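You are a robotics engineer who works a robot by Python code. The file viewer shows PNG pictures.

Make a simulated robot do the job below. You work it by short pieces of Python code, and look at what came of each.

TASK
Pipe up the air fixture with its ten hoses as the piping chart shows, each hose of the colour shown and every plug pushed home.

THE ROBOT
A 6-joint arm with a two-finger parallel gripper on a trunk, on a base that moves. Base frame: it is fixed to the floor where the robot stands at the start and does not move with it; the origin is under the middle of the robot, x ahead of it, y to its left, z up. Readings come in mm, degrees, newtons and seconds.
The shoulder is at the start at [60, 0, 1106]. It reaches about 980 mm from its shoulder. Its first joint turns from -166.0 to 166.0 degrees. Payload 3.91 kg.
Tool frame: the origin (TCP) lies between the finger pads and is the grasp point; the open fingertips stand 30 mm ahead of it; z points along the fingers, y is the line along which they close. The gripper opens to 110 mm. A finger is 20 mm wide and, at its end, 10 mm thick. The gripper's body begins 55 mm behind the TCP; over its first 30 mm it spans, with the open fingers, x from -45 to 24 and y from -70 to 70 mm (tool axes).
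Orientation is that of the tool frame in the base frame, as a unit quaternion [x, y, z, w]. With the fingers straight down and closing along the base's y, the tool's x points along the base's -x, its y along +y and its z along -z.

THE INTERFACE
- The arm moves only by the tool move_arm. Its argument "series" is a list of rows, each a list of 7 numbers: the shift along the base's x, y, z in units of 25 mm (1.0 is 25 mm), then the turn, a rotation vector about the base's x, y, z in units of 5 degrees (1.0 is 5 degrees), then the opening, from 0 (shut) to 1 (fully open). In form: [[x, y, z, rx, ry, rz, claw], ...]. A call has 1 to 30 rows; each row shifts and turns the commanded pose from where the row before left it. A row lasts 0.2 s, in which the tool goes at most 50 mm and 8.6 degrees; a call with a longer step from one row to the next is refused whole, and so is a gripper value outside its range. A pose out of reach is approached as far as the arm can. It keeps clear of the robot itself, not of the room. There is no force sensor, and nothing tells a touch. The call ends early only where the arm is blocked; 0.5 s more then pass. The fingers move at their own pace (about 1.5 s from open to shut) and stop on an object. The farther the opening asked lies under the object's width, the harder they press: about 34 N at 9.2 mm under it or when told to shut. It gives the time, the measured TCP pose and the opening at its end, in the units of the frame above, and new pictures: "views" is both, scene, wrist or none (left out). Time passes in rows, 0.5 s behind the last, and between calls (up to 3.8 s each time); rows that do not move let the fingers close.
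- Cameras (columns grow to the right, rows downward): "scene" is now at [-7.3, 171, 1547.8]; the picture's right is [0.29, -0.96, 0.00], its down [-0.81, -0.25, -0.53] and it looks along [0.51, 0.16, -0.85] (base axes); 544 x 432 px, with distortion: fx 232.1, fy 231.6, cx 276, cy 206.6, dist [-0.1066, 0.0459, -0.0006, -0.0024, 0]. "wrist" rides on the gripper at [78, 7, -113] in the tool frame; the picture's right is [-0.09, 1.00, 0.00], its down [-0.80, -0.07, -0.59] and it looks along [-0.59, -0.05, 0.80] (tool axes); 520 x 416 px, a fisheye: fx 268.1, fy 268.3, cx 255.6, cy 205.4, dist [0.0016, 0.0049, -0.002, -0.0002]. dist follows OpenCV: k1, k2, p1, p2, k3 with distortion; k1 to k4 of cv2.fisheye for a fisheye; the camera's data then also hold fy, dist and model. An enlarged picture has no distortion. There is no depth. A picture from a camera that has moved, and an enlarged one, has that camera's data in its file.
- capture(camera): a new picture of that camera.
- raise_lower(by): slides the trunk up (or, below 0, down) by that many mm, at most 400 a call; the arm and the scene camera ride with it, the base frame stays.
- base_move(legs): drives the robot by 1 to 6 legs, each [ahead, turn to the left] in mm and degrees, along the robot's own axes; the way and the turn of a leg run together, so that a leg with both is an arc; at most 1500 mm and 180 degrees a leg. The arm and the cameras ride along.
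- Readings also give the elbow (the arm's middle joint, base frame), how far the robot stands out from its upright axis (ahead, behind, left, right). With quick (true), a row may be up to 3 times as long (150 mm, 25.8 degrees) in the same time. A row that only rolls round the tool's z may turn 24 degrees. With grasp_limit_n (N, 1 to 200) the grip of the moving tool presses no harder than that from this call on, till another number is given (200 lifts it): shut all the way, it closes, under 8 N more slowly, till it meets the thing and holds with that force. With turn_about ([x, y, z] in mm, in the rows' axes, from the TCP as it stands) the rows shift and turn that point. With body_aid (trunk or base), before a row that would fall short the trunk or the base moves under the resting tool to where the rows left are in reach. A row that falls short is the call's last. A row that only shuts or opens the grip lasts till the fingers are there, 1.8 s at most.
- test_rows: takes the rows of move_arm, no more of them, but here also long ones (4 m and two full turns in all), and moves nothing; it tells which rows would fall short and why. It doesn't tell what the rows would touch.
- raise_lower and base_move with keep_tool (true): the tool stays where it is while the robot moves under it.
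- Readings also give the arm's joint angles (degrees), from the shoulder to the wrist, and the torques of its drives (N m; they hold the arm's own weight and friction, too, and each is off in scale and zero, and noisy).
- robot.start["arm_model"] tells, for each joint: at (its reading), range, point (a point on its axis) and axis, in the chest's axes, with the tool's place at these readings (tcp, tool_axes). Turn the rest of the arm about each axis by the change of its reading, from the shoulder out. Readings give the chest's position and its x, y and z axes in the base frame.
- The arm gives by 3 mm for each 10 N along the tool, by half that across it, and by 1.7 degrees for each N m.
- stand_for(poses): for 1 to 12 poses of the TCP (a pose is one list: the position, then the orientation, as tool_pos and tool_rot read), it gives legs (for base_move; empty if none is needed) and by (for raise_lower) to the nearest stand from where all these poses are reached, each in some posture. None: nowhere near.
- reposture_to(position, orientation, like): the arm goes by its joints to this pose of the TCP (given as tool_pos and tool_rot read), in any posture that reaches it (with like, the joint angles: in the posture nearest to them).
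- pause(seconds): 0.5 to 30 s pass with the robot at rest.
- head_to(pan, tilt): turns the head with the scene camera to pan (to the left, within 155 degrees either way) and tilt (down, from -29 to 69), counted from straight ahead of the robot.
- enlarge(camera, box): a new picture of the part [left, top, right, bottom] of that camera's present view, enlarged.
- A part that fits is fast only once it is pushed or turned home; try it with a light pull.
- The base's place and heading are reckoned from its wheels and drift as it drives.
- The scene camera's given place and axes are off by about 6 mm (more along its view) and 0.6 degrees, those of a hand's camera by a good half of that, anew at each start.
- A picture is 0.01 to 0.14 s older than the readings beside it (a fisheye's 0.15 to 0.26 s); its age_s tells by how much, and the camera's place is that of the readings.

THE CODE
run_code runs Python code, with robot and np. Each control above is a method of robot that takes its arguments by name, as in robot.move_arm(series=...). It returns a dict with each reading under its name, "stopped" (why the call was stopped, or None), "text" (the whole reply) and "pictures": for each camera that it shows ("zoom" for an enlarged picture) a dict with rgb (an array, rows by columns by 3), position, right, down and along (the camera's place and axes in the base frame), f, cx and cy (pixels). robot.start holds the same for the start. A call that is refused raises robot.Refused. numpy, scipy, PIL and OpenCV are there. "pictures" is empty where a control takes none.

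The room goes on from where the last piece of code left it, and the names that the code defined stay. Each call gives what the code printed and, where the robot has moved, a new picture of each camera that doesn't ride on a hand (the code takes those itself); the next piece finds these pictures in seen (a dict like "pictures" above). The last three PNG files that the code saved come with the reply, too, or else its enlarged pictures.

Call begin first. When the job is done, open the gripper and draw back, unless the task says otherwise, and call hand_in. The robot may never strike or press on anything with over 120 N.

Request:
begin()

```text
The code runs in /workdir/runs/start0.
time: 0.0
tool_pos: [419.7, -252.7, 1117.4]
tool_rot: [0.0, 1.0, 0.0, 0.0]
width: 110.1
joint angles: [35.3, 10.2, 0.0, 112.7, 0.0, 57.1, -35.3]
joint torques: [0.66, -14.09, -0.41, -8.72, -0.04, 0.04, 0.05]
elbow: [146.8, -62.8, 1495.6]
trunk travel left (down, up): [-531.0, 79.0]
robot x, y, heading: [-2.2, -0.7, 0.1]
stands out: [476.0, 260.0, 263.0, 324.0]
chest position: [-0.0, -0.4, 1104.5]
chest axes: [[1.0, 0.0, -0.0001], [0.0, 1.0, 0.0], [0.0001, 0.0, 1.0]]
head pan, tilt: [16.9, 57.8]
at 0 s; pictures: scene
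```

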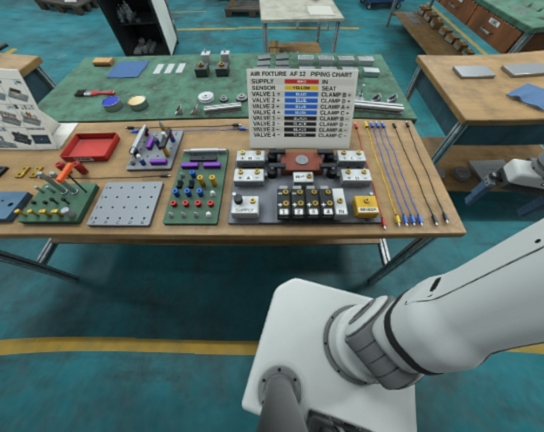

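```python
print(robot.start.keys())
print(robot.start['arm_model'])
from PIL import Image
def sv(p,name):
    Image.fromarray(p['rgb']).save(name)
r=robot.enlarge(camera='scene',box=[240,60,370,155]); sv(r['pictures']['zoom'],'a.png'); print(r['text'])
r=robot.enlarge(camera='scene',box=[220,130,390,240]); sv(r['pictures']['zoom'],'b.png')
r=robot.enlarge(camera='scene',box=[340,110,470,240]); sv(r['pictures']['zoom'],'c.png')
print({k:v for k,v in r['pictures']['zoom'].items() if k!='rgb'})
```

```text
dict_keys(['stopped', 'text', 'time', 'tool_pos', 'tool_rot', 'width', 'joint angles', 'joint torques', 'elbow', 'trunk travel left (down, up)', 'robot x, y, heading', 'stands out', 'chest position', 'chest axes', 'head pan, tilt', 'pictures', 'arm_model'])
{'at': [35.3, 10.19, 0.0, 112.71, 0.0, 57.09, -35.3], 'range': [[-164.0, 164.0], [-84.0, 118.0], [0.0, 0.0], [2.0, 147.0], [-164.0, 164.0], [-115.0, 115.0], [-172.0, 172.0]], 'point': [[59.9, 0.0, -159.8], [59.9, 0.0, 0.2], [77.2, -12.3, 118.3], [148.0, -62.4, 387.2], [245.9, -131.7, 354.6], [418.3, -253.7, 217.9], [418.3, -253.7, 147.9]], 'axis': [[0.0001, 0.0, -1.0], [0.5778, 0.8162, 0.0], [0.0, 0.0, 0.0], [0.5778, 0.8162, 0.0], [0.6853, -0.4851, -0.5432], [0.5778, 0.8162, 0.0], [0.0001, 0.0, -1.0]], 'slides': [False, False, False, False, False, False, False], 'tcp': [418.3, -253.8, 12.9], 'tool_axes': [[-1.0, -0.0001, -0.0001], [-0.0001, 1.0, 0.0], [0.0001, 0.0, -1.0]]}
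3.99 times; it has an f, cx and cy of its own
{'position': array([  -7.3,  171. , 1547.8]), 'right': array([ 0.2908, -0.9568,  0.    ]), 'down': array([-0.8094, -0.246 , -0.5332]), 'along': array([ 0.5102,  0.1551, -0.846 ]), 'f': 726.2, 'cx': -154.7, 'cy': 323.3, 'age_s': 0.025}
at 0 s; pictures: a.png, b.png, c.png
```

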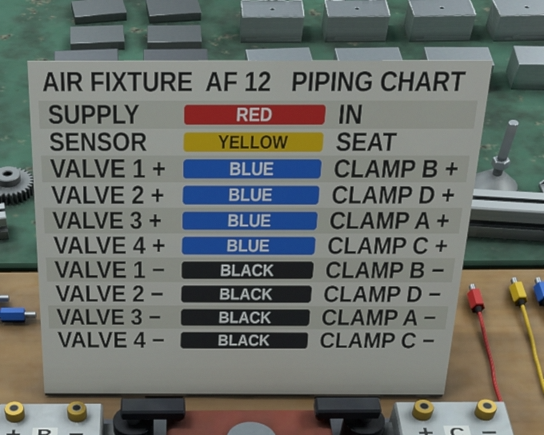

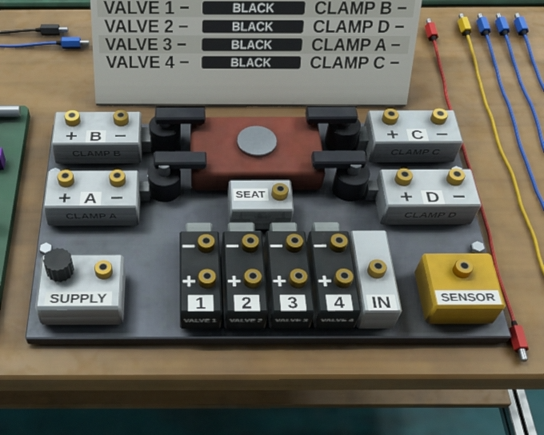

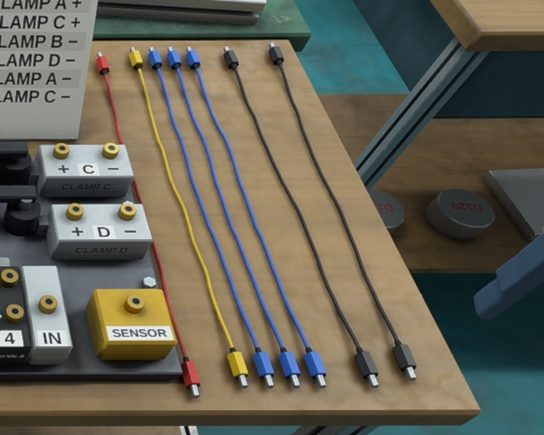

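```python
r=robot.enlarge(camera='scene',box=[110,90,270,200]); sv(r['pictures']['zoom'],'a.png'); print(r['text'])
r=robot.enlarge(camera='scene',box=[0,40,280,260]); sv(r['pictures']['zoom'],'b.png')
r=robot.capture(camera='wrist'); sv(r['pictures']['wrist'],'c.png')
print({k:v for k,v in r['pictures']['wrist'].items() if k!='rgb'})
print({k:v for k,v in robot.start['pictures']['scene'].items() if k!='rgb'})
```

```text
3.22 times; it has an f, cx and cy of its own
{'position': array([ 339.5, -246.5, 1231.6]), 'right': array([0.0888, 0.996 , 0.001 ]), 'down': array([ 0.8006, -0.072 ,  0.5948]), 'along': array([ 0.5925, -0.0521, -0.8039]), 'f': 268.1, 'cx': 255.6, 'cy': 205.4, 'fy': 268.3, 'dist': array([ 0.0016,  0.0049, -0.002 , -0.0002]), 'model': 'fisheye', 'age_s': 0.169}
{'position': array([  -7.3,  171. , 1547.8]), 'right': array([ 0.2908, -0.9568,  0.    ]), 'down': array([-0.8094, -0.246 , -0.5332]), 'along': array([ 0.5102,  0.1551, -0.846 ]), 'f': 232.1, 'cx': 276.0, 'cy': 206.6, 'fy': 231.6, 'dist': array([-0.1066,  0.0459, -0.0006, -0.0024,  0.    ]), 'model': 'radial', 'age_s': 0.025}
at 0 s; pictures: a.png, b.png, c.png
```

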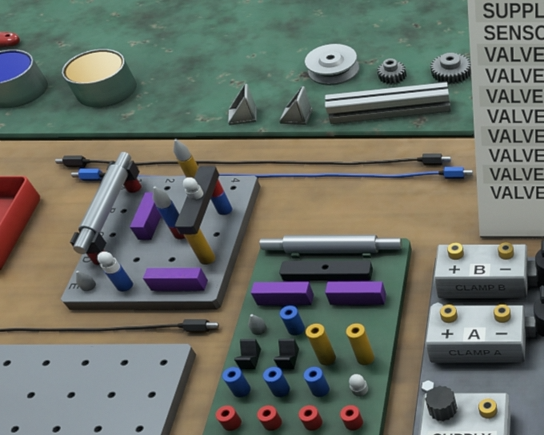

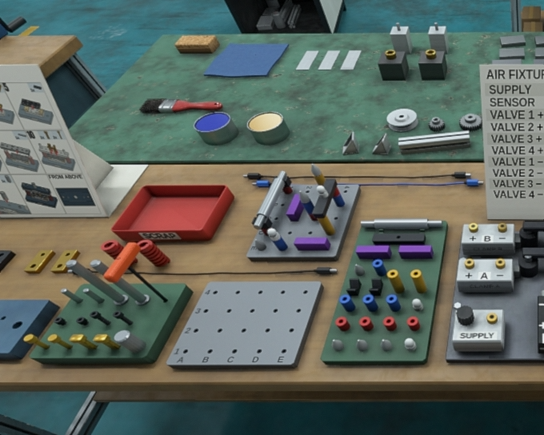

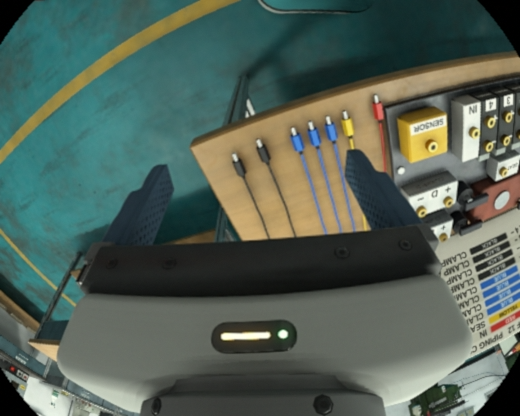

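```python
import cv2, time
from scipy.spatial.transform import Rotation as Rot
from PIL import ImageDraw
np.set_printoptions(precision=1,suppress=True,linewidth=150)
def camR(p):
    M=np.array([p['right'],p['down'],p['along']],float).T
    u,s,vt=np.linalg.svd(M); return u@vt
def Kof(p): return np.array([[p['f'],0,p['cx']],[0,p.get('fy',p['f']),p['cy']],[0,0,1.]])
def ray(p,uv):
    uv=np.array(uv,float).reshape(-1,1,2); K=Kof(p)
    m=p.get('model')
    if m=='fisheye': n=cv2.fisheye.undistortPoints(uv,K,np.array(p['dist'],float))
    elif m=='radial': n=cv2.undistortPointsIter(uv,K,np.array(p['dist'],float),None,None,(3,100,1e-9))
    else: n=(uv-[p['cx'],p['cy']])/p['f']
    n=n.reshape(-1,2); d=np.c_[n,np.ones(len(n))]@camR(p).T
    d/=np.linalg.norm(d,axis=1)[:,None]
    return d[0] if len(d)==1 else d
def proj(p,X):
    X=np.array(X,float).reshape(-1,3); c=(X-p['position'])@camR(p); K=Kof(p); m=p.get('model')
    if m=='fisheye': uv=cv2.fisheye.projectPoints(c.reshape(-1,1,3),np.zeros(3),np.zeros(3),K,np.array(p['dist'],float))[0]
    elif m=='radial': uv=cv2.projectPoints(c,np.zeros(3),np.zeros(3),K,np.array(p['dist'],float))[0]
    else: uv=c[:,:2]/c[:,2:]*p['f']+[p['cx'],p['cy']]
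    uv=uv.reshape(-1,2); return uv[0] if len(uv)==1 else uv
def onz(p,uv,z):
    d=ray(p,uv); o=np.array(p['position'])
    if d.ndim==1: return o+d*(z-o[2])/d[2]
    return o+d*((z-o[2])/d[:,2])[:,None]
def tri(obs):
    A=np.zeros((3,3));b=np.zeros(3)
    for p,uv in obs:
        d=ray(p,uv);M=np.eye(3)-np.outer(d,d);A+=M;b+=M@p['position']
    X=np.linalg.solve(A,b)
    return X,[np.linalg.norm(np.cross(X-p['position'],ray(p,uv))).round(1) for p,uv in obs]
S0=robot.start['pictures']['scene']; W0=r['pictures']['wrist']
for n,a,b in [('corner',(466,233),(191,143)),('sensor',(365,202),(432,146)),('IN',(340,201),(472,131)),('blk',(445,217),(239,167))]:
    print(n,tri([(S0,a),(W0,b)]))
```

```text
corner (array([ 481.6, -352.1,  876.9]), [np.float64(1.3), np.float64(1.3)])
sensor (array([489.3,   6.9, 904.8]), [np.float64(3.2), np.float64(3.2)])
IN (array([464.9,  89.5, 903.9]), [np.float64(0.0), np.float64(0.0)])
blk (array([ 530.8, -288.2,  872.1]), [np.float64(0.8), np.float64(0.8)])
at 0 s; pictures: none, as the robot has not moved
```

```python
def ortho(pics,z,x0,x1,y0,y1,s=1.0,ang=0,org=(0,0),grid=100):
    # picture: up = +x', left = +y'
    H=int((x1-x0)*s);W=int((y1-y0)*s)
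    xs=x1-(np.arange(H)+.5)/s; ys=y1-(np.arange(W)+.5)/s
    X,Y=np.meshgrid(xs,ys,indexing='ij')
    c,sn=np.cos(np.radians(ang)),np.sin(np.radians(ang))
    P=np.stack([org[0]+c*X-sn*Y,org[1]+sn*X+c*Y,np.full_like(X,z)],-1).reshape(-1,3)
    out=np.zeros((H,W,3),np.uint8)
    for p in pics:
        uv=proj(p,P).reshape(H,W,2).astype(np.float32)
        fr=(((P-p['position'])@camR(p))[:,2]>0).reshape(H,W)
        h,w=p['rgb'].shape[:2]
        m=fr&(uv[...,0]>=0)&(uv[...,0]<=w-1)&(uv[...,1]>=0)&(uv[...,1]<=h-1)
        im=cv2.remap(np.ascontiguousarray(p['rgb']),uv[...,0],uv[...,1],cv2.INTER_LINEAR)
        out[m]=im[m]
    I=Image.fromarray(out);D=ImageDraw.Draw(I)
    if grid:
        for x in range(int(np.ceil(x0/grid))*grid,int(x1),grid):
            D.line([(0,(x1-x)*s),(12,(x1-x)*s)],fill=(255,255,0));D.text((14,(x1-x)*s-5),str(x),fill=(255,255,0))
            for y in range(int(np.ceil(y0/grid))*grid,int(y1),grid):
                u,v=(y1-y)*s,(x1-x)*s
                D.line([(u-3,v),(u+3,v)],fill=(255,0,255));D.line([(u,v-3),(u,v+3)],fill=(255,0,255))
        for y in range(int(np.ceil(y0/grid))*grid,int(y1),grid):
            D.line([((y1-y)*s,0),((y1-y)*s,12)],fill=(255,255,0));D.text(((y1-y)*s-8,14),str(y),fill=(255,255,0))
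    return I
Z=[S0]
for box in [[0,100,150,240],[120,100,270,240],[220,100,370,240],[330,100,480,240]]:
    Z.append(robot.enlarge(camera='scene',box=box)['pictures']['zoom'])
ortho(Z,872,400,1100,-600,1000,1.0,17).save('a.png')
```

```text
at 0 s; pictures: a.png
```

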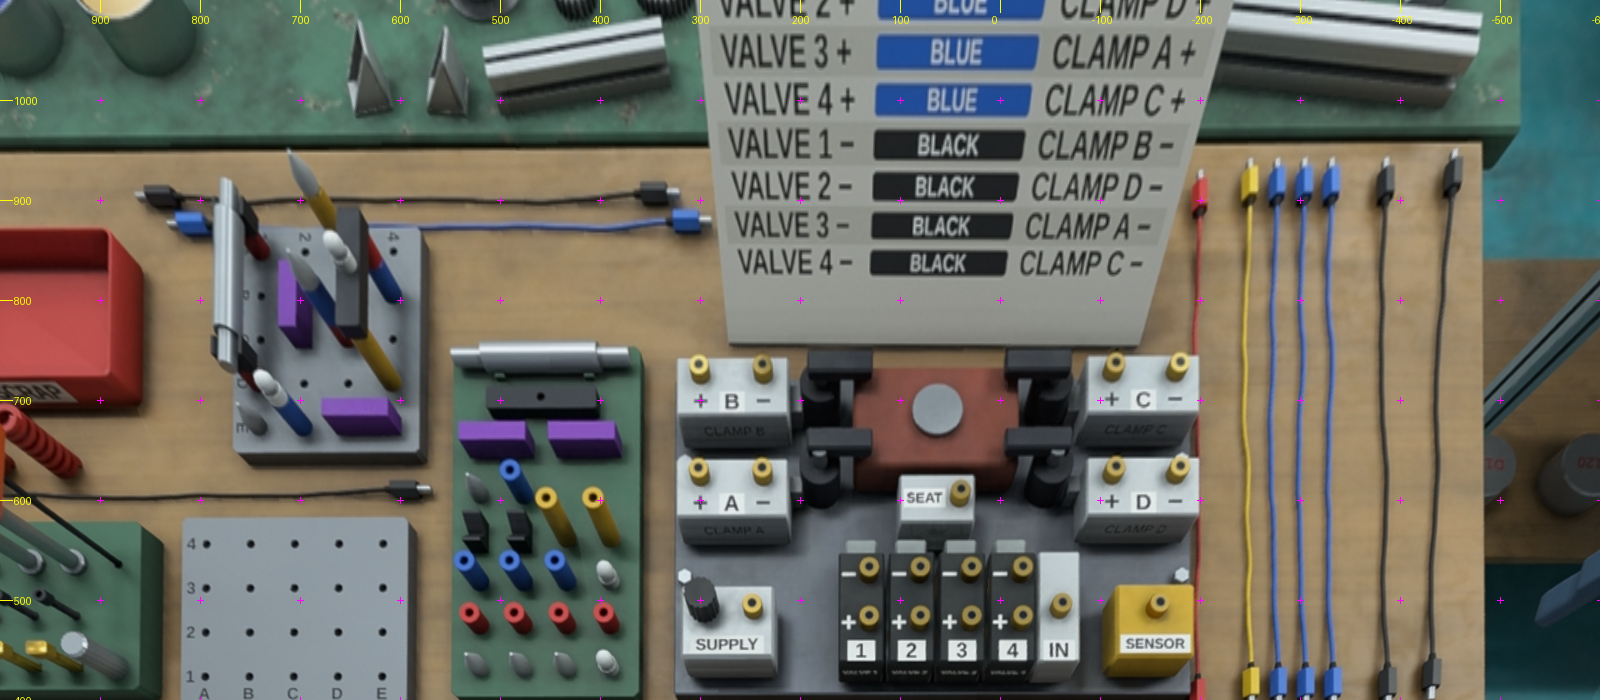

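```python
for uv in [(294,279),(272,292),(372,298),(243,405),(414,385)]:
    print(uv,onz(S0,uv,900),onz(S0,uv,300))
r=robot.base_move(legs=[[0,17]]); print(r['text'])
r=robot.head_to(pan=-25,tilt=50); print(r['text'])
```

```text
(294, 279) [169.6 172.2 900. ] [333.4 173.4 300. ]
(272, 292) [118.  220.2 900. ] [234.1 265.8 300. ]
(372, 298) [177.8 -45.8 900. ] [ 349.2 -246.7  300. ]
(243, 405) [-138.4  206.8  900. ] [-259.9  240.   300. ]
(414, 385) [   6.9 -161.2  900. ] [  20.  -468.9  300. ]
time: 2.0
tool_pos: [476.2, -121.5, 1118.7]
tool_rot: [-0.151, 0.989, 0.0, 0.0]
width: 110.1
joint angles: [35.3, 10.2, 0.0, 112.7, 0.0, 57.1, -35.3]
joint torques: [0.97, -13.96, -0.38, -8.56, -0.01, 0.07, 0.11]
elbow: [161.2, -18.1, 1491.7]
trunk travel left (down, up): [-531.0, 79.0]
robot x, y, heading: [4.2, -2.2, 17.2]
stands out: [476.0, 260.0, 263.0, 324.0]
chest position: [0.5, -3.3, 1105.6]
chest axes: [[0.9549, 0.2968, -0.0003], [-0.2968, 0.9549, -0.0001], [0.0003, 0.0002, 1.0]]
head pan, tilt: [16.9, 57.8]
time: 3.5
tool_pos: [476.0, -121.6, 1118.8]
tool_rot: [-0.151, 0.989, 0.0, 0.0]
width: 110.1
joint angles: [35.3, 10.2, 0.0, 112.7, 0.0, 57.1, -35.3]
joint torques: [0.83, -14.27, 0.22, -9.12, -0.03, 0.04, 0.06]
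elbow: [161.2, -18.1, 1491.7]
trunk travel left (down, up): [-531.0, 79.0]
robot x, y, heading: [4.2, -2.2, 17.2]
stands out: [476.0, 260.0, 263.0, 324.0]
chest position: [0.3, -3.5, 1105.6]
chest axes: [[0.9549, 0.2969, -0.0001], [-0.2969, 0.9549, 0.0], [0.0001, 0.0, 1.0]]
head pan, tilt: [-24.9, 50.1]
at 3 s; pictures: scene
```

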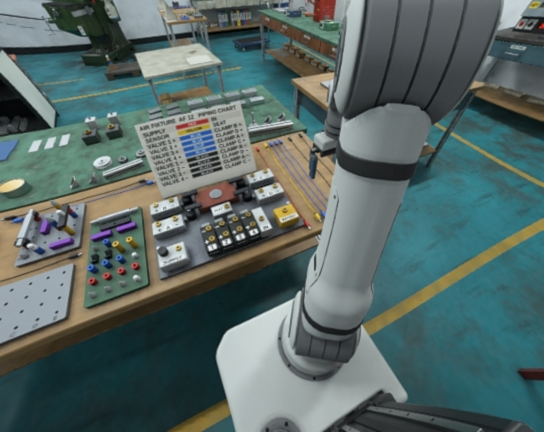

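```python
class St: pass
st=St(); st.r=r; st.ang=17.0; st.org=np.zeros(3); st.claw=1.0
def Rz(a): return Rot.from_euler('z',a,degrees=True).as_matrix()
def Ry(a): return Rot.from_euler('y',a,degrees=True).as_matrix()
def Rx(a): return Rot.from_euler('x',a,degrees=True).as_matrix()
def b2w(p): return np.array(p,float)@Rz(st.ang).T+st.org
def w2b(p): return (np.array(p,float)-st.org)@Rz(st.ang)
def upd(r):
    st.r=r; return r
def cur():  # pose in bench frame
    return w2b(st.r['tool_pos']), Rz(-st.ang)@Rot.from_quat(st.r['tool_rot']).as_matrix()
RD=np.diag([-1.,1,-1])
def ori(az,tilt):
    # az: heading of tool's -x when pointing down (0: camera toward the robot); tilt>0: fingers swing toward that heading (camera low)
    return Rz(az)@Ry(-tilt)@RD
def rows_to(p0,R0,p1,R1,claw,step=40,astep=7,nmin=1):
    dp=Rz(st.ang)@(np.array(p1,float)-p0); rv=Rz(st.ang)@Rot.from_matrix(R1@R0.T).as_rotvec(degrees=True)
    n=int(max(nmin,np.ceil(np.linalg.norm(dp)/step),np.ceil(np.linalg.norm(rv)/astep)))
    return [list(dp/n/25)+list(rv/n/5)+[claw] for i in range(n)]
def status():
    p,R=cur(); r=st.r
    print('t',r['time'],'pos',p,'z',R[:,2].round(2).tolist(),'w',r['width'],'J',r['joint angles'],'stop',r['stopped'])
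def run(rows,**kw):
    for i in range(0,len(rows),30):
        r=upd(robot.move_arm(series=[[float(v) for v in x] for x in rows[i:i+30]],**kw))
        if r['stopped']: print('STOPPED',r['text']); return r
    return r
def go(p=None,R=None,claw=None,step=40,astep=7,quiet=False,**kw):
    p0,R0=cur()
    if p is None:p=p0
    if R is None:R=R0
    if claw is not None: st.claw=claw
    r=run(rows_to(p0,R0,p,R,st.claw,step,astep),**kw)
    if not quiet: status()
    return r
def tob(p):
    q=dict(p); q['position']=w2b(p['position'])
    for k in('right','down','along'): q[k]=Rz(-st.ang)@np.array(p[k])
    return q
def cap(c='wrist'): return tob(robot.capture(camera=c)['pictures'][c])
def zoom(box,c='wrist'): return tob(robot.enlarge(camera=c,box=[int(round(b)) for b in box])['pictures']['zoom'])
status()
r=go([400,-290,1020],ori(0,0)); print(r['text'])
w=cap(); sv(w,'a.png')
```

```text
t 3.5 pos [ 419.6 -255.5 1118.8] z [0.0, 0.0, -1.0] w 110.1 J [35.3, 10.2, 0.0, 112.7, 0.0, 57.1, -35.3] stop None
t 4.5 pos [ 398.7 -286.9 1020.9] z [0.0, 0.0, -1.0] w 110.1 J [40.4, 18.5, 0.0, 118.9, 0.2, 42.7, -40.1] stop None
time: 4.5
tool_pos: [465.2, -157.8, 1020.9]
tool_rot: [-0.147, 0.989, 0.002, 0.0]
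width: 110.1
joint angles: [40.4, 18.5, 0.0, 118.9, 0.2, 42.7, -40.1]
joint torques: [0.18, -16.07, 0.03, -7.18, -0.15, -0.03, 0.14]
elbow: [208.4, -48.8, 1471.2]
joints allow a turn about the tool's z of: [210.0, -130.0]
trunk travel left (down, up): [-531.0, 79.0]
robot x, y, heading: [4.2, -2.2, 17.2]
stands out: [456.0, 260.0, 263.0, 355.0]
chest position: [-0.0, -3.2, 1105.7]
chest axes: [[0.9549, 0.2969, 0.0001], [-0.2969, 0.9549, -0.0003], [-0.0002, 0.0003, 1.0]]
head pan, tilt: [-24.9, 50.1]
at 5 s; pictures: scene, a.png
```

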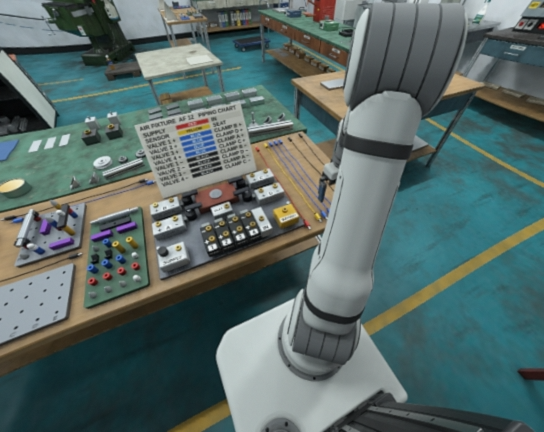

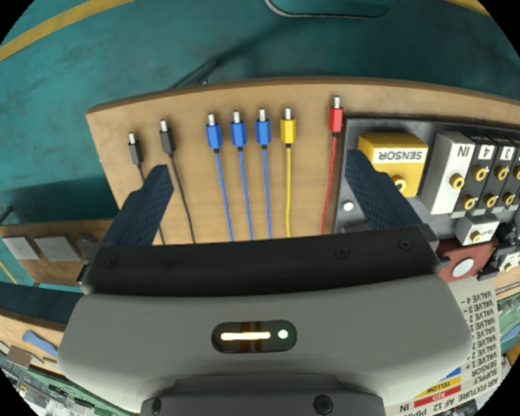

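```python
r=upd(robot.pause(seconds=0.5)); status()
z1=zoom([200,90,310,178]); sv(z1,'a.png')
z2=zoom([320,85,440,205]); sv(z2,'b.png')
z3=zoom([110,100,197,170]); sv(z3,'c.png')
print({k:v for k,v in z1.items() if k!='rgb'})
```

```text
t 5.0 pos [ 398.9 -287.1 1021. ] z [0.0, 0.0, -1.0] w 110.1 J [40.4, 18.5, 0.0, 118.9, 0.1, 42.7, -40.0] stop None
{'position': array([ 317.8, -280. , 1134. ]), 'right': array([0.1, 1. , 0. ]), 'down': array([ 0.8, -0.1,  0.6]), 'along': array([ 0.6, -0.1, -0.8]), 'f': 1170.2, 'cx': 262.6, 'cy': 592.1, 'age_s': 0.162}
at 5 s; pictures: scene, a.png, b.png, c.png
```

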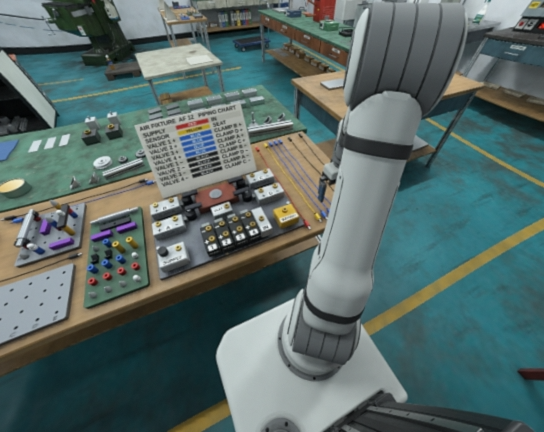

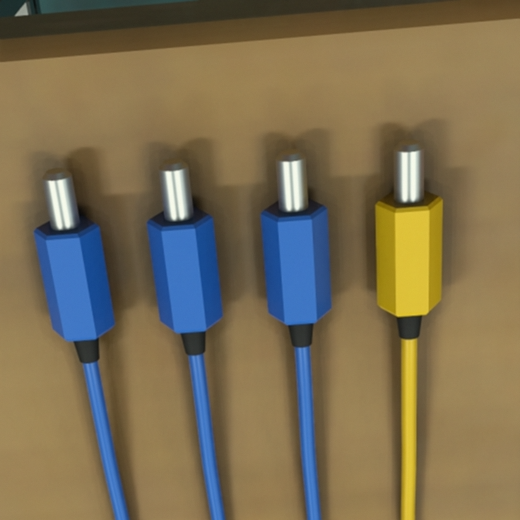

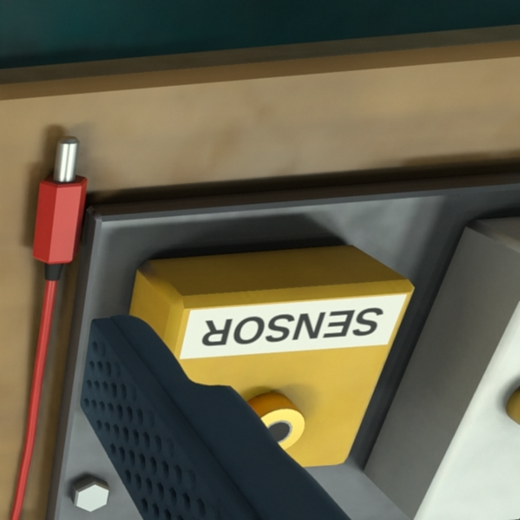

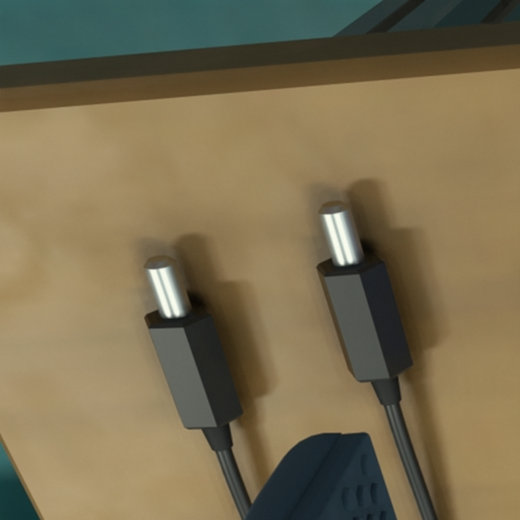

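```python
S0b=tob(S0)
for z in (1000,1050,1100,1150): print(z,onz(S0b,(247.5,68),z),onz(S0b,(359,69),z))
print(onz(S0b,(250,148),872),onz(S0b,(349,148),872))
upd(robot.head_to(pan=-10,tilt=48))
go([420,-100,1120],ori(0,0))
go([470,50,1120],ori(0,-15))
upd(robot.pause(seconds=0.5)); status()
w=cap(); sv(w,'a.png')
```

```text
1000 [1165.9  297.8 1000. ] [1169.7 -236.  1000. ]
1050 [1063.4  285.7 1050. ] [1066.8 -199.3 1050. ]
1100 [ 960.9  273.6 1100. ] [ 964.  -162.7 1100. ]
1150 [ 858.4  261.6 1150. ] [ 861.2 -126.  1150. ]
[755.8 271.7 872. ] [ 758.8 -141.3  872. ]
t 7.8 pos [ 423.3 -103.3 1115.4] z [-0.0, 0.0, -1.0] w 110.1 J [15.6, 2.2, 0.0, 123.3, 0.0, 54.5, -15.1] stop None
t 9.3 pos [ 468.    50.6 1123.3] z [-0.26, -0.01, -0.97] w 110.1 J [-6.6, 13.6, 0.0, 108.5, 1.4, 72.9, 6.2] stop None
t 9.8 pos [ 468.3   50.4 1123. ] z [-0.26, -0.01, -0.97] w 110.1 J [-6.5, 13.5, 0.0, 108.5, 1.5, 72.8, 6.0] stop None
at 10 s; pictures: scene, a.png
```

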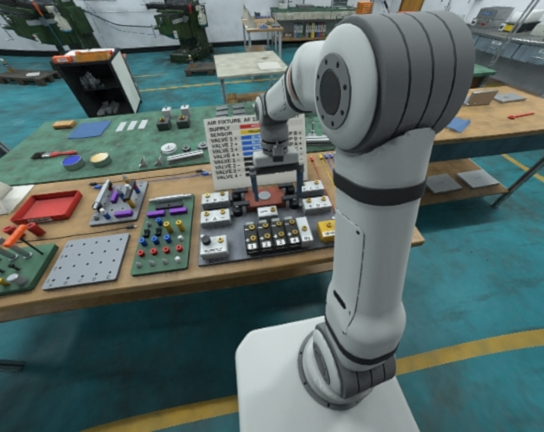

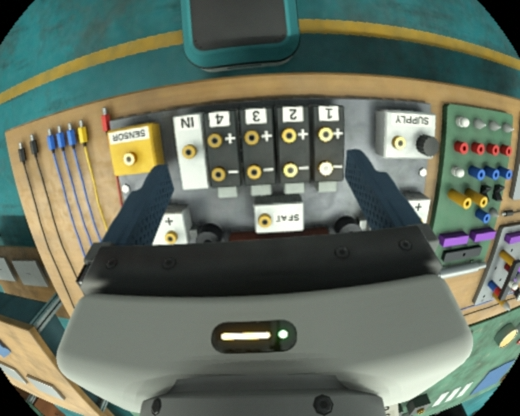

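```python
def mv(d,n=1,rv=(0,0,0)):
    dp=Rz(st.ang)@np.array(d,float); rv=Rz(st.ang)@np.array(rv,float)
    r=run([list(dp/n/25)+list(rv/n/5)+[st.claw]]*n); return r
for d in [(0,0,0),(0,0,0),(10,0,0),(0,0,0),(-10,0,0),(0,0,0),(0,10,0),(0,-10,0),(0,0,10),(0,0,-10),(1,0,0),(1,0,0),(1,0,0),(-1,0,0),(-1,0,0),(-1,0,0)]:
    mv(d); print(d,cur()[0],st.r['tool_rot'],st.r['chest position'])
```

```text
(0, 0, 0) [ 468.2   50.3 1123. ] [-0.148, 0.98, -0.022, -0.128] [0.3, -3.4, 1105.6]
(0, 0, 0) [ 468.2   50.3 1123. ] [-0.148, 0.98, -0.022, -0.128] [0.3, -3.4, 1105.6]
(10, 0, 0) [ 478.4   50.5 1121.8] [-0.148, 0.98, -0.022, -0.128] [-0.0, -3.5, 1105.6]
(0, 0, 0) [ 478.6   50.5 1121.5] [-0.148, 0.98, -0.022, -0.128] [0.3, -3.4, 1105.6]
(-10, 0, 0) [ 467.9   50.5 1121.7] [-0.148, 0.98, -0.022, -0.128] [0.5, -3.3, 1105.6]
(0, 0, 0) [ 467.8   50.4 1121.8] [-0.148, 0.98, -0.022, -0.128] [0.2, -3.4, 1105.6]
(0, 10, 0) [ 468.1   60.3 1123. ] [-0.148, 0.98, -0.023, -0.129] [0.3, -3.7, 1105.6]
(0, -10, 0) [ 469.4   49.9 1123.4] [-0.147, 0.981, -0.022, -0.128] [0.2, -3.3, 1105.6]
(0, 0, 10) [ 468.    49.4 1133. ] [-0.147, 0.98, -0.022, -0.129] [0.1, -3.5, 1105.6]
(0, 0, -10) [ 468.1   50.1 1123.3] [-0.147, 0.98, -0.022, -0.129] [0.1, -3.5, 1105.6]
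(1, 0, 0) [ 468.8   49.4 1122.8] [-0.147, 0.98, -0.022, -0.129] [0.4, -3.4, 1105.6]
(1, 0, 0) [ 470.9   50.4 1123. ] [-0.147, 0.98, -0.022, -0.129] [0.5, -3.4, 1105.6]
(1, 0, 0) [ 471.2   49.7 1121.7] [-0.147, 0.98, -0.022, -0.129] [0.4, -3.4, 1105.6]
(-1, 0, 0) [ 470.4   51.4 1122.5] [-0.147, 0.98, -0.022, -0.129] [0.2, -3.4, 1105.6]
(-1, 0, 0) [ 469.5   50.  1122.5] [-0.147, 0.981, -0.021, -0.128] [0.1, -3.6, 1105.6]
(-1, 0, 0) [ 468.5   50.6 1122.5] [-0.147, 0.98, -0.022, -0.129] [0.2, -3.4, 1105.6]
at 18 s; pictures: scene
```

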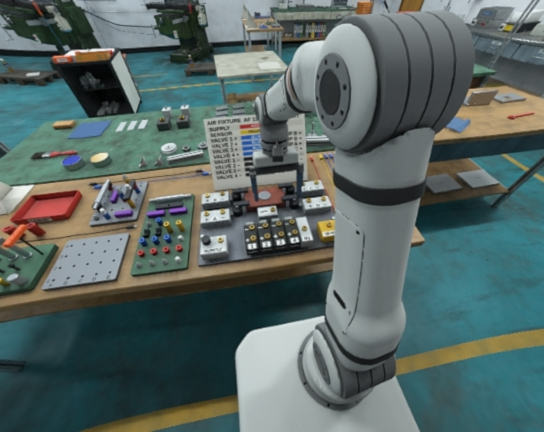

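```python
st.cp=np.array([468.4,50.2,1122.6]); st.cR=cur()[1]; st.log=[]
def sync():
    st.cp,st.cR=cur()
def run(rows,**kw):
    for i in range(0,len(rows),30):
        ch=[[float(v) for v in x] for x in rows[i:i+30]]
        r=upd(robot.move_arm(series=ch,**kw))
        for x in ch:
            st.cp=st.cp+Rz(-st.ang)@np.array(x[:3])*25
            st.cR=Rot.from_rotvec(Rz(-st.ang)@np.array(x[3:6])*5,degrees=True).as_matrix()@st.cR
        if r['stopped']:
            print('STOPPED',r['text']); sync(); return r
    return r
def err():
    p,R=cur(); return p-st.cp, Rot.from_matrix(R@st.cR.T).as_rotvec(degrees=True)
def status():
    p,R=cur(); r=st.r; e,a=err()
    print('t',r['time'],'pos',p,'e',e,'ea',a,'w',r['width'],'J',r['joint angles'],r['stopped'] or '')
def go(p=None,R=None,claw=None,step=40,astep=7,quiet=False,settle=1,**kw):
    if p is None:p=st.cp
    if R is None:R=st.cR
    if claw is not None: st.claw=claw
    r=run(rows_to(st.cp,st.cR,p,R,st.claw,step,astep)+[[0]*6+[st.claw]]*settle,**kw)
    if not quiet: status()
    return r
def zoomat(X,w,c='wrist',hw=44):
    u,v=proj(w,X); H,W=w['rgb'].shape[:2]
    u=min(max(u,hw),W-hw); v=min(max(v,hw),H-hw)
    return zoom([u-hw,v-hw,u+hw,v+hw],c)
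go([470,50,1080],ori(0,-30),settle=3)
w=cap(); sv(w,'a.png')
t0=time.time()
z=zoomat([500,30,920],w); sv(z,'b.png'); print(time.time()-t0, z['rgb'].shape,z['f'])
```

```text
t 19.3 pos [ 469.5   50.1 1080.3] e [-0.5  0.1  0.3] ea [ 0.4 -0.2  0. ] w 110.1 J [-5.6, 24.1, 0.0, 103.8, 3.2, 81.8, 4.4] 
0.9121768474578857 (520, 520, 3) 1546.9
at 19 s; pictures: scene, a.png, b.png
```

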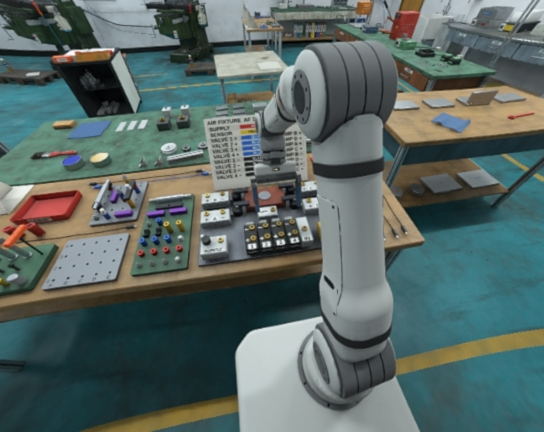

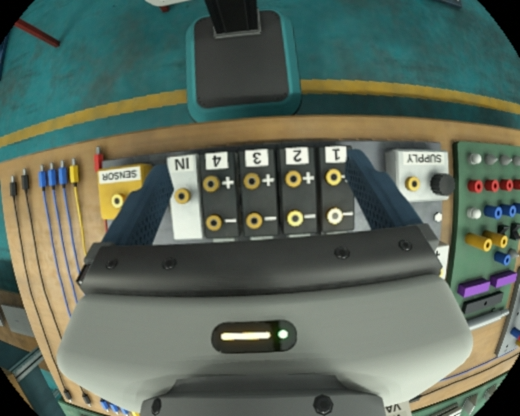

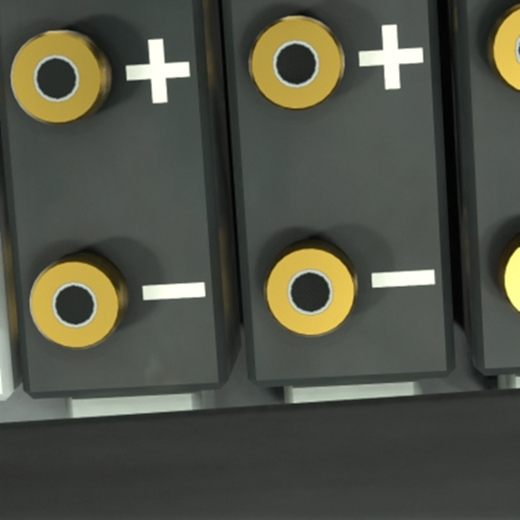

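```python
print(tri([(S0b,(220+292/3.2*1.0,130+240/3.2)),(z,(311,291))]))
# rough positions from the first scene zoom (pixel of 3.2x picture), at a guessed height
zb=zoomat([500,30,920],w)
Zb=[tob(q) for q in Z]
rough={'B+':(301,732),'B-':(238,732),'A+':(301,630),'A-':(238,630),'C+':(-116,736),'C-':(-180,736),'D+':(-116,633),'D-':(-180,633),'SEAT':(40,608),
'1-':(131,533),'2-':(80,533),'3-':(28,533),'4-':(-23,533),'1+':(131,484),'2+':(80,484),'3+':(28,484),'4+':(-23,484),'IN':(-61,496),'SUP':(249,496),'SEN':(-160,497)}
o=S0b['position']
def lift(xy,z):
    P=np.array([xy[1],xy[0],872.]); return o+(P-o)*(z-o[2])/(872-o[2])
for k in('3-','3+','4-','4+'):
    print(k,tri([(S0b,proj(S0b,[rough[k][1],rough[k][0],872])),(z,{'3-':(311,291),'3+':(296,62),'4-':(74,304),'4+':(56,78)}[k])]))
```

```text
(array([529.3,  29.9, 788.7]), [np.float64(2.4), np.float64(2.4)])
3- (array([509.4,  36.7, 905.3]), [np.float64(2.0), np.float64(2.0)])
3+ (array([462.6,  37. , 905.4]), [np.float64(2.2), np.float64(2.2)])
4- (array([509.3, -12.1, 904.6]), [np.float64(1.7), np.float64(1.7)])
4+ (array([462.7, -11.8, 904.6]), [np.float64(2.0), np.float64(2.0)])
at 19 s; pictures: 050_zoom.png
```

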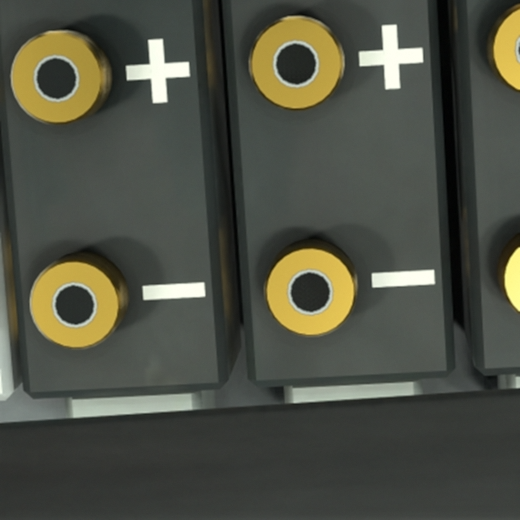

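```python
PORT={k:lift(v,905.) for k,v in rough.items()}
def findhole(z,X,rad=16,s=8,dbg=None):
    n=int(2*(rad+10)*s); g=(np.arange(n)+.5)/s-(rad+10)
    GX,GY=np.meshgrid(g,g,indexing='ij')
    P=np.stack([X[0]+GX,X[1]+GY,np.full_like(GX,X[2])],-1).reshape(-1,3)
    uv=proj(z,P).reshape(n,n,2).astype(np.float32)
    im=cv2.remap(np.ascontiguousarray(z['rgb']),uv[...,0],uv[...,1],cv2.INTER_LINEAR,borderValue=(0,0,255)).astype(float)
    gray=im.mean(2); yel=(im[...,0]-im[...,2]>45)&(im[...,1]-im[...,2]>30)|(gray>225)
    best=None
    ring=np.zeros((2*8*s+1,)*2,np.float32); yy,xx=np.mgrid[-8*s:8*s+1,-8*s:8*s+1]; rr=np.hypot(xx,yy)/s
    ring[(rr>5.3)&(rr<8)]=1; ring/=ring.sum(); disc=(rr<3).astype(np.float32); disc/=disc.sum()
    sc=cv2.filter2D(yel.astype(np.float32),-1,ring)-cv2.filter2D(yel.astype(np.float32),-1,disc)
    sc[np.hypot(GX,GY)>rad]=0
    i,j=np.unravel_index(sc.argmax(),sc.shape)
    if sc[i,j]<0.85: return None
    I,J=np.mgrid[:n,:n]; ci,cj=float(i),float(j)
    for it in range(3):
        d=np.hypot(I-ci,J-cj)/s
        lo=np.median(im[...,0][d<2]); hi=np.median(im[...,0][(d>5.3)&(d<7)])
        wgt=np.clip(((lo+hi)/2-im[...,0])/((hi-lo)*0.3)+.5,0,1)*(d<5.5)
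        ci,cj=(wgt*I).sum()/wgt.sum(),(wgt*J).sum()/wgt.sum()
    dia=2*np.sqrt(wgt.sum()/np.pi)/s
    Q=np.array([X[0]+(ci+.5)/s-(rad+10),X[1]+(cj+.5)/s-(rad+10),X[2]])
    return Q,dia
def visible(w,X):
    u,v=proj(w,X); c=(X-w['position'])@camR(w)
    return c[2]>0 and 30<u<490 and 25<v<228 and np.degrees(np.arccos(c[2]/np.linalg.norm(c)))<52
VIEWS=[]
def survey(keys=None,rad=16,hw=55):
    w=cap(); obs={}; zs=[]
    todo=[k for k in (keys or PORT) if visible(w,PORT[k])]
    while todo:
        k=todo[0]; z=zoomat(PORT[k],w,hw=hw); H,W=z['rgb'].shape[:2]
        for k2 in list(todo):
            u,v=proj(z,PORT[k2])
            if k2==k or (70<u<W-70 and 70<v<H-70):
                f=findhole(z,PORT[k2],rad)
                if f is not None:
                    d=f[0]-z['position']; obs[k2]=((d/np.linalg.norm(d))@camR(z),f[0],f[1])
                if f is not None or k2==k: todo.remove(k2)
    V=dict(obs=obs,cp=st.cp.copy(),cR=st.cR.copy(),pos=w['position'],R=camR(w),m=cur(),w=w)
    VIEWS.append(V)
    print({k:(o[1][:2]-PORT[k][:2]).round(1).tolist()+[round(float(o[2]),1)] for k,o in obs.items()})
    return V
t0=time.time()
survey()
go([560,60,1080],ori(0,-30),settle=3); survey()
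go([680,60,1080],ori(0,-20),settle=3); survey()
print(time.time()-t0)
sv(VIEWS[-1]['w'],'a.png')
```

```text
{'1-': [2.1, 3.0, 8.1], '1+': [2.2, 3.6, 8.2], '2-': [1.6, 3.0, 8.2], '2+': [1.6, 3.6, 8.1], '3-': [1.1, 3.7, 8.1], '4-': [0.5, 3.5, 8.0], '3+': [1.0, 4.3, 8.0], '4+': [0.4, 4.0, 8.0], 'IN': [0.7, 2.3, 8.2], 'SUP': [4.3, 2.4, 8.3], 'SEN': [-1.4, 3.7, 8.8]}
t 20.5 pos [ 559.8   61.3 1077. ] e [-0.2  1.3 -3. ] ea [ 0.4 -0.2  0.2] w 110.1 J [-5.7, 35.8, 0.0, 84.3, 3.2, 89.7, 4.9] 
{'A+': [6.3, 3.0, 8.3], 'SEAT': [3.2, 2.2, 8.0], '1-': [1.5, 3.8, 8.0], '1+': [1.5, 4.4, 7.9], '2-': [0.9, 3.7, 7.9], '2+': [0.8, 4.3, 7.9], '3-': [0.3, 4.4, 7.8], '4-': [-0.4, 4.0, 8.0], '3+': [0.1, 5.0, 7.8], '4+': [-0.6, 4.6, 7.8], 'IN': [-0.3, 2.8, 7.9], 'SUP': [3.8, 3.1, 7.7], 'SEN': [-2.7, 3.7, 8.0]}
t 22.1 pos [ 679.5   59.  1081.3] e [-0.5 -1.   1.3] ea [-0.  -0.1  0.2] w 110.1 J [-4.9, 48.6, 0.0, 57.5, 1.8, 93.7, 4.8] 
{'B+': [6.9, 2.9, 8.5], 'B-': [6.0, 2.3, 8.3], 'A+': [4.7, 4.3, 7.7], 'A-': [3.9, 3.7, 7.9], 'D+': [-3.7, 2.9, 8.2], 'D-': [-4.5, 2.4, 8.3], 'SEAT': [0.8, 2.7, 7.8], '4-': [-3.1, 4.5, 7.8], 'SEN': [-5.7, 4.3, 7.8]}
29.260189533233643
at 22 s; pictures: scene, a.png
```

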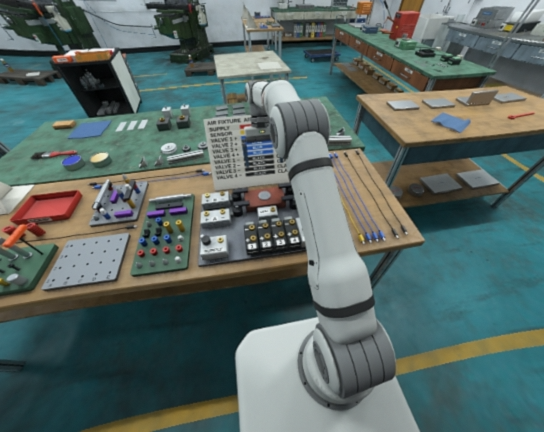

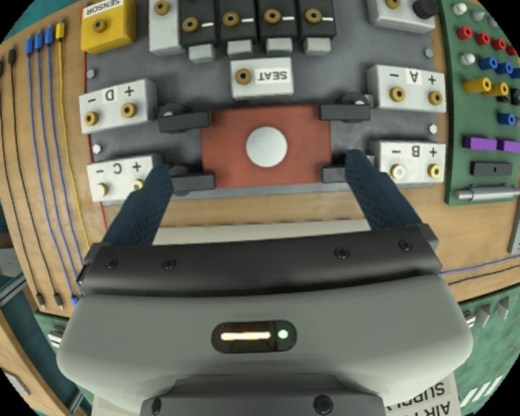

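```python
t0=time.time()
for p,az,tl in [([680,-110,1060],0,-20),([600,-120,1060],40,-10),([470,-80,1030],40,0),([450,60,1030],0,10),([500,170,1040],-40,0),([640,220,1060],-30,-15),([560,60,1050],-80,-20),([560,40,1050],0,-10),([560,40,1050],80,-20)]:
    go(p,ori(az,tl),settle=3); survey()
print(time.time()-t0)
sv(VIEWS[-1]['w'],'a.png')
```

```text
t 23.8 pos [ 679.8 -113.4 1059. ] e [-0.2 -3.4 -1. ] ea [-0.  -0.1  0.2] w 110.1 J [9.2, 50.7, 0.0, 57.2, -3.0, 91.9, -8.7] 
{'C+': [-1.5, 4.6, 8.2], 'C-': [-2.1, 4.5, 8.1], 'D+': [-2.9, 5.8, 7.9], 'D-': [-3.8, 5.6, 7.9], 'SEAT': [1.4, 4.3, 7.8]}
t 25.7 pos [ 600.9 -119.1 1058.4] e [ 0.9  0.9 -1.6] ea [ 0.  -0.2  0.2] w 110.1 J [9.5, 31.5, 0.0, 90.8, -8.4, 64.4, -45.4] 
{'C+': [-0.8, 5.1, 8.3], 'C-': [-1.6, 4.8, 8.1], 'D+': [-2.7, 6.5, 8.6], 'D-': [-3.5, 6.4, 8.1], '1-': [0.5, 7.1, 7.7], '2-': [-0.3, 7.2, 7.8], '1+': [0.4, 7.9, 7.6], '2+': [-0.4, 8.0, 7.6], 'SUP': [3.0, 6.2, 7.5], '3-': [-1.1, 8.1, 7.9], '4-': [-1.9, 8.0, 7.9], '3+': [-1.2, 8.8, 7.7], '4+': [-2.0, 8.7, 7.8], 'IN': [-1.9, 7.1, 7.8], 'SEN': [-4.4, 8.7, 7.9]}
t 27.3 pos [ 469.7  -79.8 1033.2] e [-0.3  0.2  3.2] ea [-0.  -0.   0.4] w 110.1 J [10.8, 14.6, 0.0, 122.6, 0.1, 42.8, -50.9] 
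{'D+': [3.1, 5.1, 8.3], 'D-': [2.5, 4.0, 8.1], '2-': [3.8, 7.0, 8.1], '3-': [3.4, 7.6, 7.9], '4-': [2.7, 7.1, 8.5], '4+': [1.9, 7.7, 8.6], 'IN': [1.4, 5.8, 7.2], 'SEN': [0.3, 6.6, 8.2]}
t 29.1 pos [ 449.2   59.1 1029. ] e [-0.8 -0.9 -1. ] ea [ 0.1 -0.2  0.1] w 110.1 J [-9.9, 8.5, 0.0, 132.8, -3.8, 28.7, 13.2] 
{'A+': [10.4, 5.7, 8.1], 'SEAT': [7.5, 2.9, 8.1], '1-': [5.5, 5.4, 8.4], '1+': [5.2, 6.2, 8.6], '2-': [4.8, 4.8, 8.3], '2+': [4.5, 5.5, 8.6], '3-': [4.3, 5.2, 8.1], '3+': [3.8, 5.9, 8.2], '4-': [3.6, 4.5, 8.1], '4+': [3.2, 5.1, 8.2], 'IN': [3.6, 3.1, 8.4], 'SUP': [7.3, 5.8, 8.5], 'SEN': [1.5, 3.7, 8.7]}
t 31.0 pos [ 498.3  170.  1040.9] e [-1.7  0.   0.9] ea [-0.4 -0.2  0.2] w 110.1 J [-21.6, 20.1, 0.0, 112.6, -0.4, 47.3, 62.0] 
{'B+': [11.8, 0.8, 8.5], 'A+': [10.0, 2.2, 8.4], 'A-': [9.2, 1.3, 8.2], '1-': [4.8, 1.5, 8.2], '2-': [4.2, 1.2, 8.5], '1+': [4.7, 2.0, 8.2], '2+': [3.9, 1.5, 8.9], 'SUP': [6.9, 1.7, 8.6]}
t 32.7 pos [ 641.1  221.1 1059.4] e [ 1.1  1.1 -0.6] ea [ 0.2 -0.   0.3] w 110.1 J [-17.3, 43.4, 0.0, 70.2, 11.4, 76.9, 43.7] 
{'B-': [6.9, -0.6, 8.3], 'A+': [5.0, 2.0, 8.4], 'A-': [4.1, 0.7, 8.0], 'SEAT': [0.9, -1.6, 8.6], '3-': [-2.6, 0.5, 8.0], '1-': [-1.1, 0.7, 7.8], '2-': [-1.8, 0.1, 7.9], '1+': [-1.6, 1.3, 7.9], '2+': [-2.4, 0.7, 7.9], '4-': [-3.4, -0.2, 7.8], '3+': [-3.1, 1.0, 7.8], '4+': [-3.9, 0.4, 7.8], 'IN': [-3.6, -1.6, 7.8]}
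t 35.0 pos [ 558.1   61.6 1053.7] e [-1.9  1.6  3.7] ea [ 0.  -0.2  0.3] w 110.1 J [0.7, 24.7, 0.0, 105.1, 23.9, 56.3, 64.9] 
{'B-': [8.0, 2.7, 8.5], 'SEAT': [2.2, 2.7, 8.0], '1-': [0.5, 4.8, 8.0], '1+': [0.1, 5.5, 7.9], '2-': [-0.1, 4.3, 7.9], '2+': [-0.5, 4.9, 7.9], '3-': [-0.8, 4.9, 7.9], '4+': [-1.9, 5.1, 8.0], '4-': [-1.6, 4.6, 8.0]}
t 38.1 pos [ 559.9   41.  1050.7] e [-0.1  1.   0.7] ea [ 0.1 -0.   0.1] w 110.1 J [-4.4, 27.3, 0.0, 99.5, 1.0, 63.2, 4.1] 
{'A+': [6.8, 2.8, 8.2], 'A-': [6.4, 2.5, 8.5], 'D-': [-0.5, 0.9, 8.3], 'SEAT': [4.1, 1.6, 8.3], '1-': [2.0, 3.4, 8.7], '1+': [1.9, 4.0, 8.0], '2-': [1.5, 3.1, 8.3], '2+': [1.2, 3.8, 8.0], '3-': [0.8, 3.7, 7.8], '4-': [0.2, 3.3, 8.0], '4+': [-0.1, 3.8, 8.0], 'IN': [0.2, 1.9, 8.1], '3+': [0.6, 4.3, 7.9], 'SUP': [4.1, 2.9, 7.6], 'SEN': [-2.0, 2.7, 8.3]}
t 41.2 pos [ 560.    39.1 1051.1] e [-0.  -0.9  1.1] ea [0.  0.1 0.3] w 110.1 J [-12.1, 26.4, 0.0, 102.6, -21.2, 60.5, -55.9] 
{'C+': [1.7, 0.3, 8.2], 'C-': [0.9, -0.6, 8.5], 'D+': [-1.1, 2.1, 8.4], 'SEAT': [3.4, 2.5, 8.6], '2-': [0.8, 4.3, 8.0], '3-': [0.0, 4.8, 7.9], '4-': [-0.8, 4.4, 8.0], '3+': [-0.2, 5.5, 7.8], '1+': [1.4, 5.3, 7.9], '4+': [-1.1, 5.1, 7.9], 'IN': [-0.9, 3.3, 8.0]}
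98.84635591506958
at 41 s; pictures: scene, a.png
```

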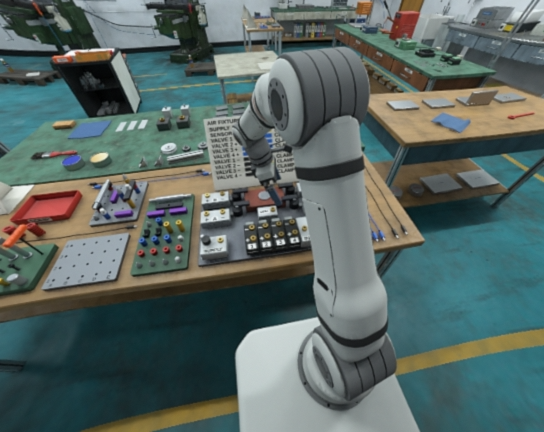

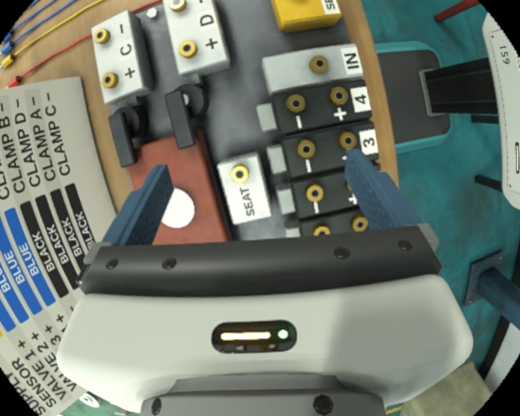

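```python
from scipy.optimize import least_squares
np.set_printoptions(precision=2,suppress=True,linewidth=170)
# nominal hand-eye from pictures
tc=np.mean([V['m'][1].T@(V['pos']-V['m'][0]) for V in VIEWS],0); Rc=Rot.from_matrix([V['m'][1].T@V['R'] for V in VIEWS]).mean().as_matrix()
print(tc,Rc.T)
keys=list(PORT); nv=len(VIEWS)
def rv(v): return Rot.from_rotvec(v,degrees=True).as_matrix()
def BA(mode):
    def unpack(x): return x[:6],x[6:6+3*len(keys)].reshape(-1,3),x[6+3*len(keys):].reshape(-1,6)
    def base(V):
        if mode=='m':
            R=V['R']@Rc.T; return V['pos']-R@tc,R
        return V['cp'],V['cR']
    def f(x,ret=False):
        h,P,D=unpack(x); res=[];rr=[]
        for V,d in zip(VIEWS,D):
            p,R=base(V); p=p+d[:3]; R=rv(d[3:])@R
            cp=p+R@(tc+h[:3]); cR=R@rv(h[3:])@Rc
            for k,o in V['obs'].items():
                c=(P[keys.index(k)]-cp)@cR; e=(c/np.linalg.norm(c)-o[0])*np.linalg.norm(c)
                res+=list(e/0.1); rr.append(np.linalg.norm(e))
            res+=list(d[:3]/1.2)+list(d[3:]/0.2)
        res+=list(h[:3]/3)+list(h[3:]/.5)
        return rr if ret else np.array(res)
    x0=np.r_[np.zeros(6),np.array([PORT[k] for k in keys]).ravel(),np.zeros(6*nv)]
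    s=least_squares(f,x0,loss='soft_l1',f_scale=2)
    h,P,D=unpack(s.x); rr=f(s.x,True)
    print(mode,'cost',s.cost,'h',h,'res',np.median(rr),np.max(rr)); print(D); print('rms',np.sqrt((D**2).mean(0)))
    return h,P,D
hm,Pm,Dm=BA('m'); hc,Pc,Dc=BA('c')
for k,a,b in zip(keys,Pm,Pc): print(k,a,b)
```

```text
[  79.26    7.65 -112.8 ] [[-0.09  1.    0.  ]
 [-0.8  -0.07 -0.59]
 [-0.59 -0.05  0.8 ]]
m cost 33.896927354956205 h [-0.04 -1.65  0.52 -0.25 -0.18 -0.15] res 0.02936796454053109 0.7951326665022548
[[ 0.03  0.71  0.45 -0.02 -0.05  0.  ]
 [-0.42 -0.49  0.37  0.1   0.07 -0.  ]
 [ 0.04 -0.47  0.08 -0.03  0.05 -0.  ]
 [-0.36  0.08  0.92  0.08  0.03 -0.08]
 [ 0.84  0.01 -0.02 -0.05 -0.09  0.06]
 [ 0.25  1.02 -1.31  0.02  0.05  0.02]
 [ 0.04 -0.83 -0.22 -0.05 -0.02 -0.07]
 [-1.6  -0.14  0.47 -0.03 -0.03 -0.08]
 [ 0.56 -0.09 -0.38 -0.06  0.07  0.04]
 [ 0.79 -0.43  0.16 -0.07 -0.07  0.06]
 [-0.33  0.79  0.13  0.07  0.02 -0.1 ]
 [-0.02 -0.08 -0.76  0.03  0.04  0.13]]
rms [0.62 0.54 0.57 0.06 0.05 0.07]
c cost 46.376617000913946 h [-0.38 -3.83  0.82 -0.29 -0.25 -0.4 ] res 0.02901249071983085 0.8029333494849608
[[-0.35 -0.25  0.02  0.15 -0.02 -0.01]
 [-0.19  0.08 -2.26  0.16  0.    0.  ]
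 [-0.35 -0.93  1.8  -0.04  0.05 -0.01]
 [ 0.02 -0.67 -0.05 -0.02 -0.04 -0.02]
 [ 0.52  1.84 -0.95 -0.08 -0.07  0.04]
 [ 0.89  0.71  1.99  0.05  0.02  0.11]
 [-0.65 -1.08 -1.31 -0.01 -0.19 -0.14]
 [-1.44 -0.57 -0.16 -0.24  0.04 -0.09]
 [ 1.34  0.59 -1.86  0.12  0.09  0.03]
 [ 0.58  0.56  2.79  0.03 -0.09  0.  ]
 [ 0.08  0.56  0.21 -0.02  0.14 -0.22]
 [-0.43 -0.6   0.35  0.04  0.05  0.19]]
rms [0.72 0.82 1.48 0.11 0.08 0.1 ]
B+ [704.89 293.4  910.16] [704.9  290.78 910.43]
B- [704.02 233.48 910.45] [704.06 231.05 910.71]
A+ [607.11 294.57 910.1 ] [607.45 291.9  910.49]
A- [606.38 234.67 910.28] [606.74 232.21 910.66]
C+ [700.03 -97.7  910.6 ] [700.2  -98.95 910.82]
C- [ 699.33 -157.55  910.56] [ 699.53 -158.62  910.78]
D+ [602.31 -96.48 910.42] [602.8  -97.78 910.77]
D- [ 601.58 -156.33  910.45] [ 602.09 -157.42  910.78]
SEAT [583.14  48.41 910.36] [583.64  46.6  910.74]
1- [511.32 135.09 910.29] [512.05 132.95 910.72]
2- [510.78  87.21 910.25] [511.52  85.24 910.66]
3- [510.2   39.33 910.33] [510.97  37.53 910.74]
4- [509.59  -8.57 910.31] [510.36 -10.21 910.72]
1+ [465.47 135.65 910.38] [466.36 133.49 910.84]
2+ [464.87  87.77 910.37] [465.78  85.78 910.81]
3+ [464.28  39.91 910.27] [465.2   38.09 910.71]
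4+ [463.68  -8.   910.26] [464.61  -9.66 910.69]
IN [475.14 -45.08 910.26] [476.05 -46.6  910.69]
SUP [478.74 245.23 910.26] [479.55 242.68 910.73]
SEN [ 474.06 -135.82  910.52] [ 475.   -137.03  910.95]
at 41 s; pictures: none, as the robot has not moved
```

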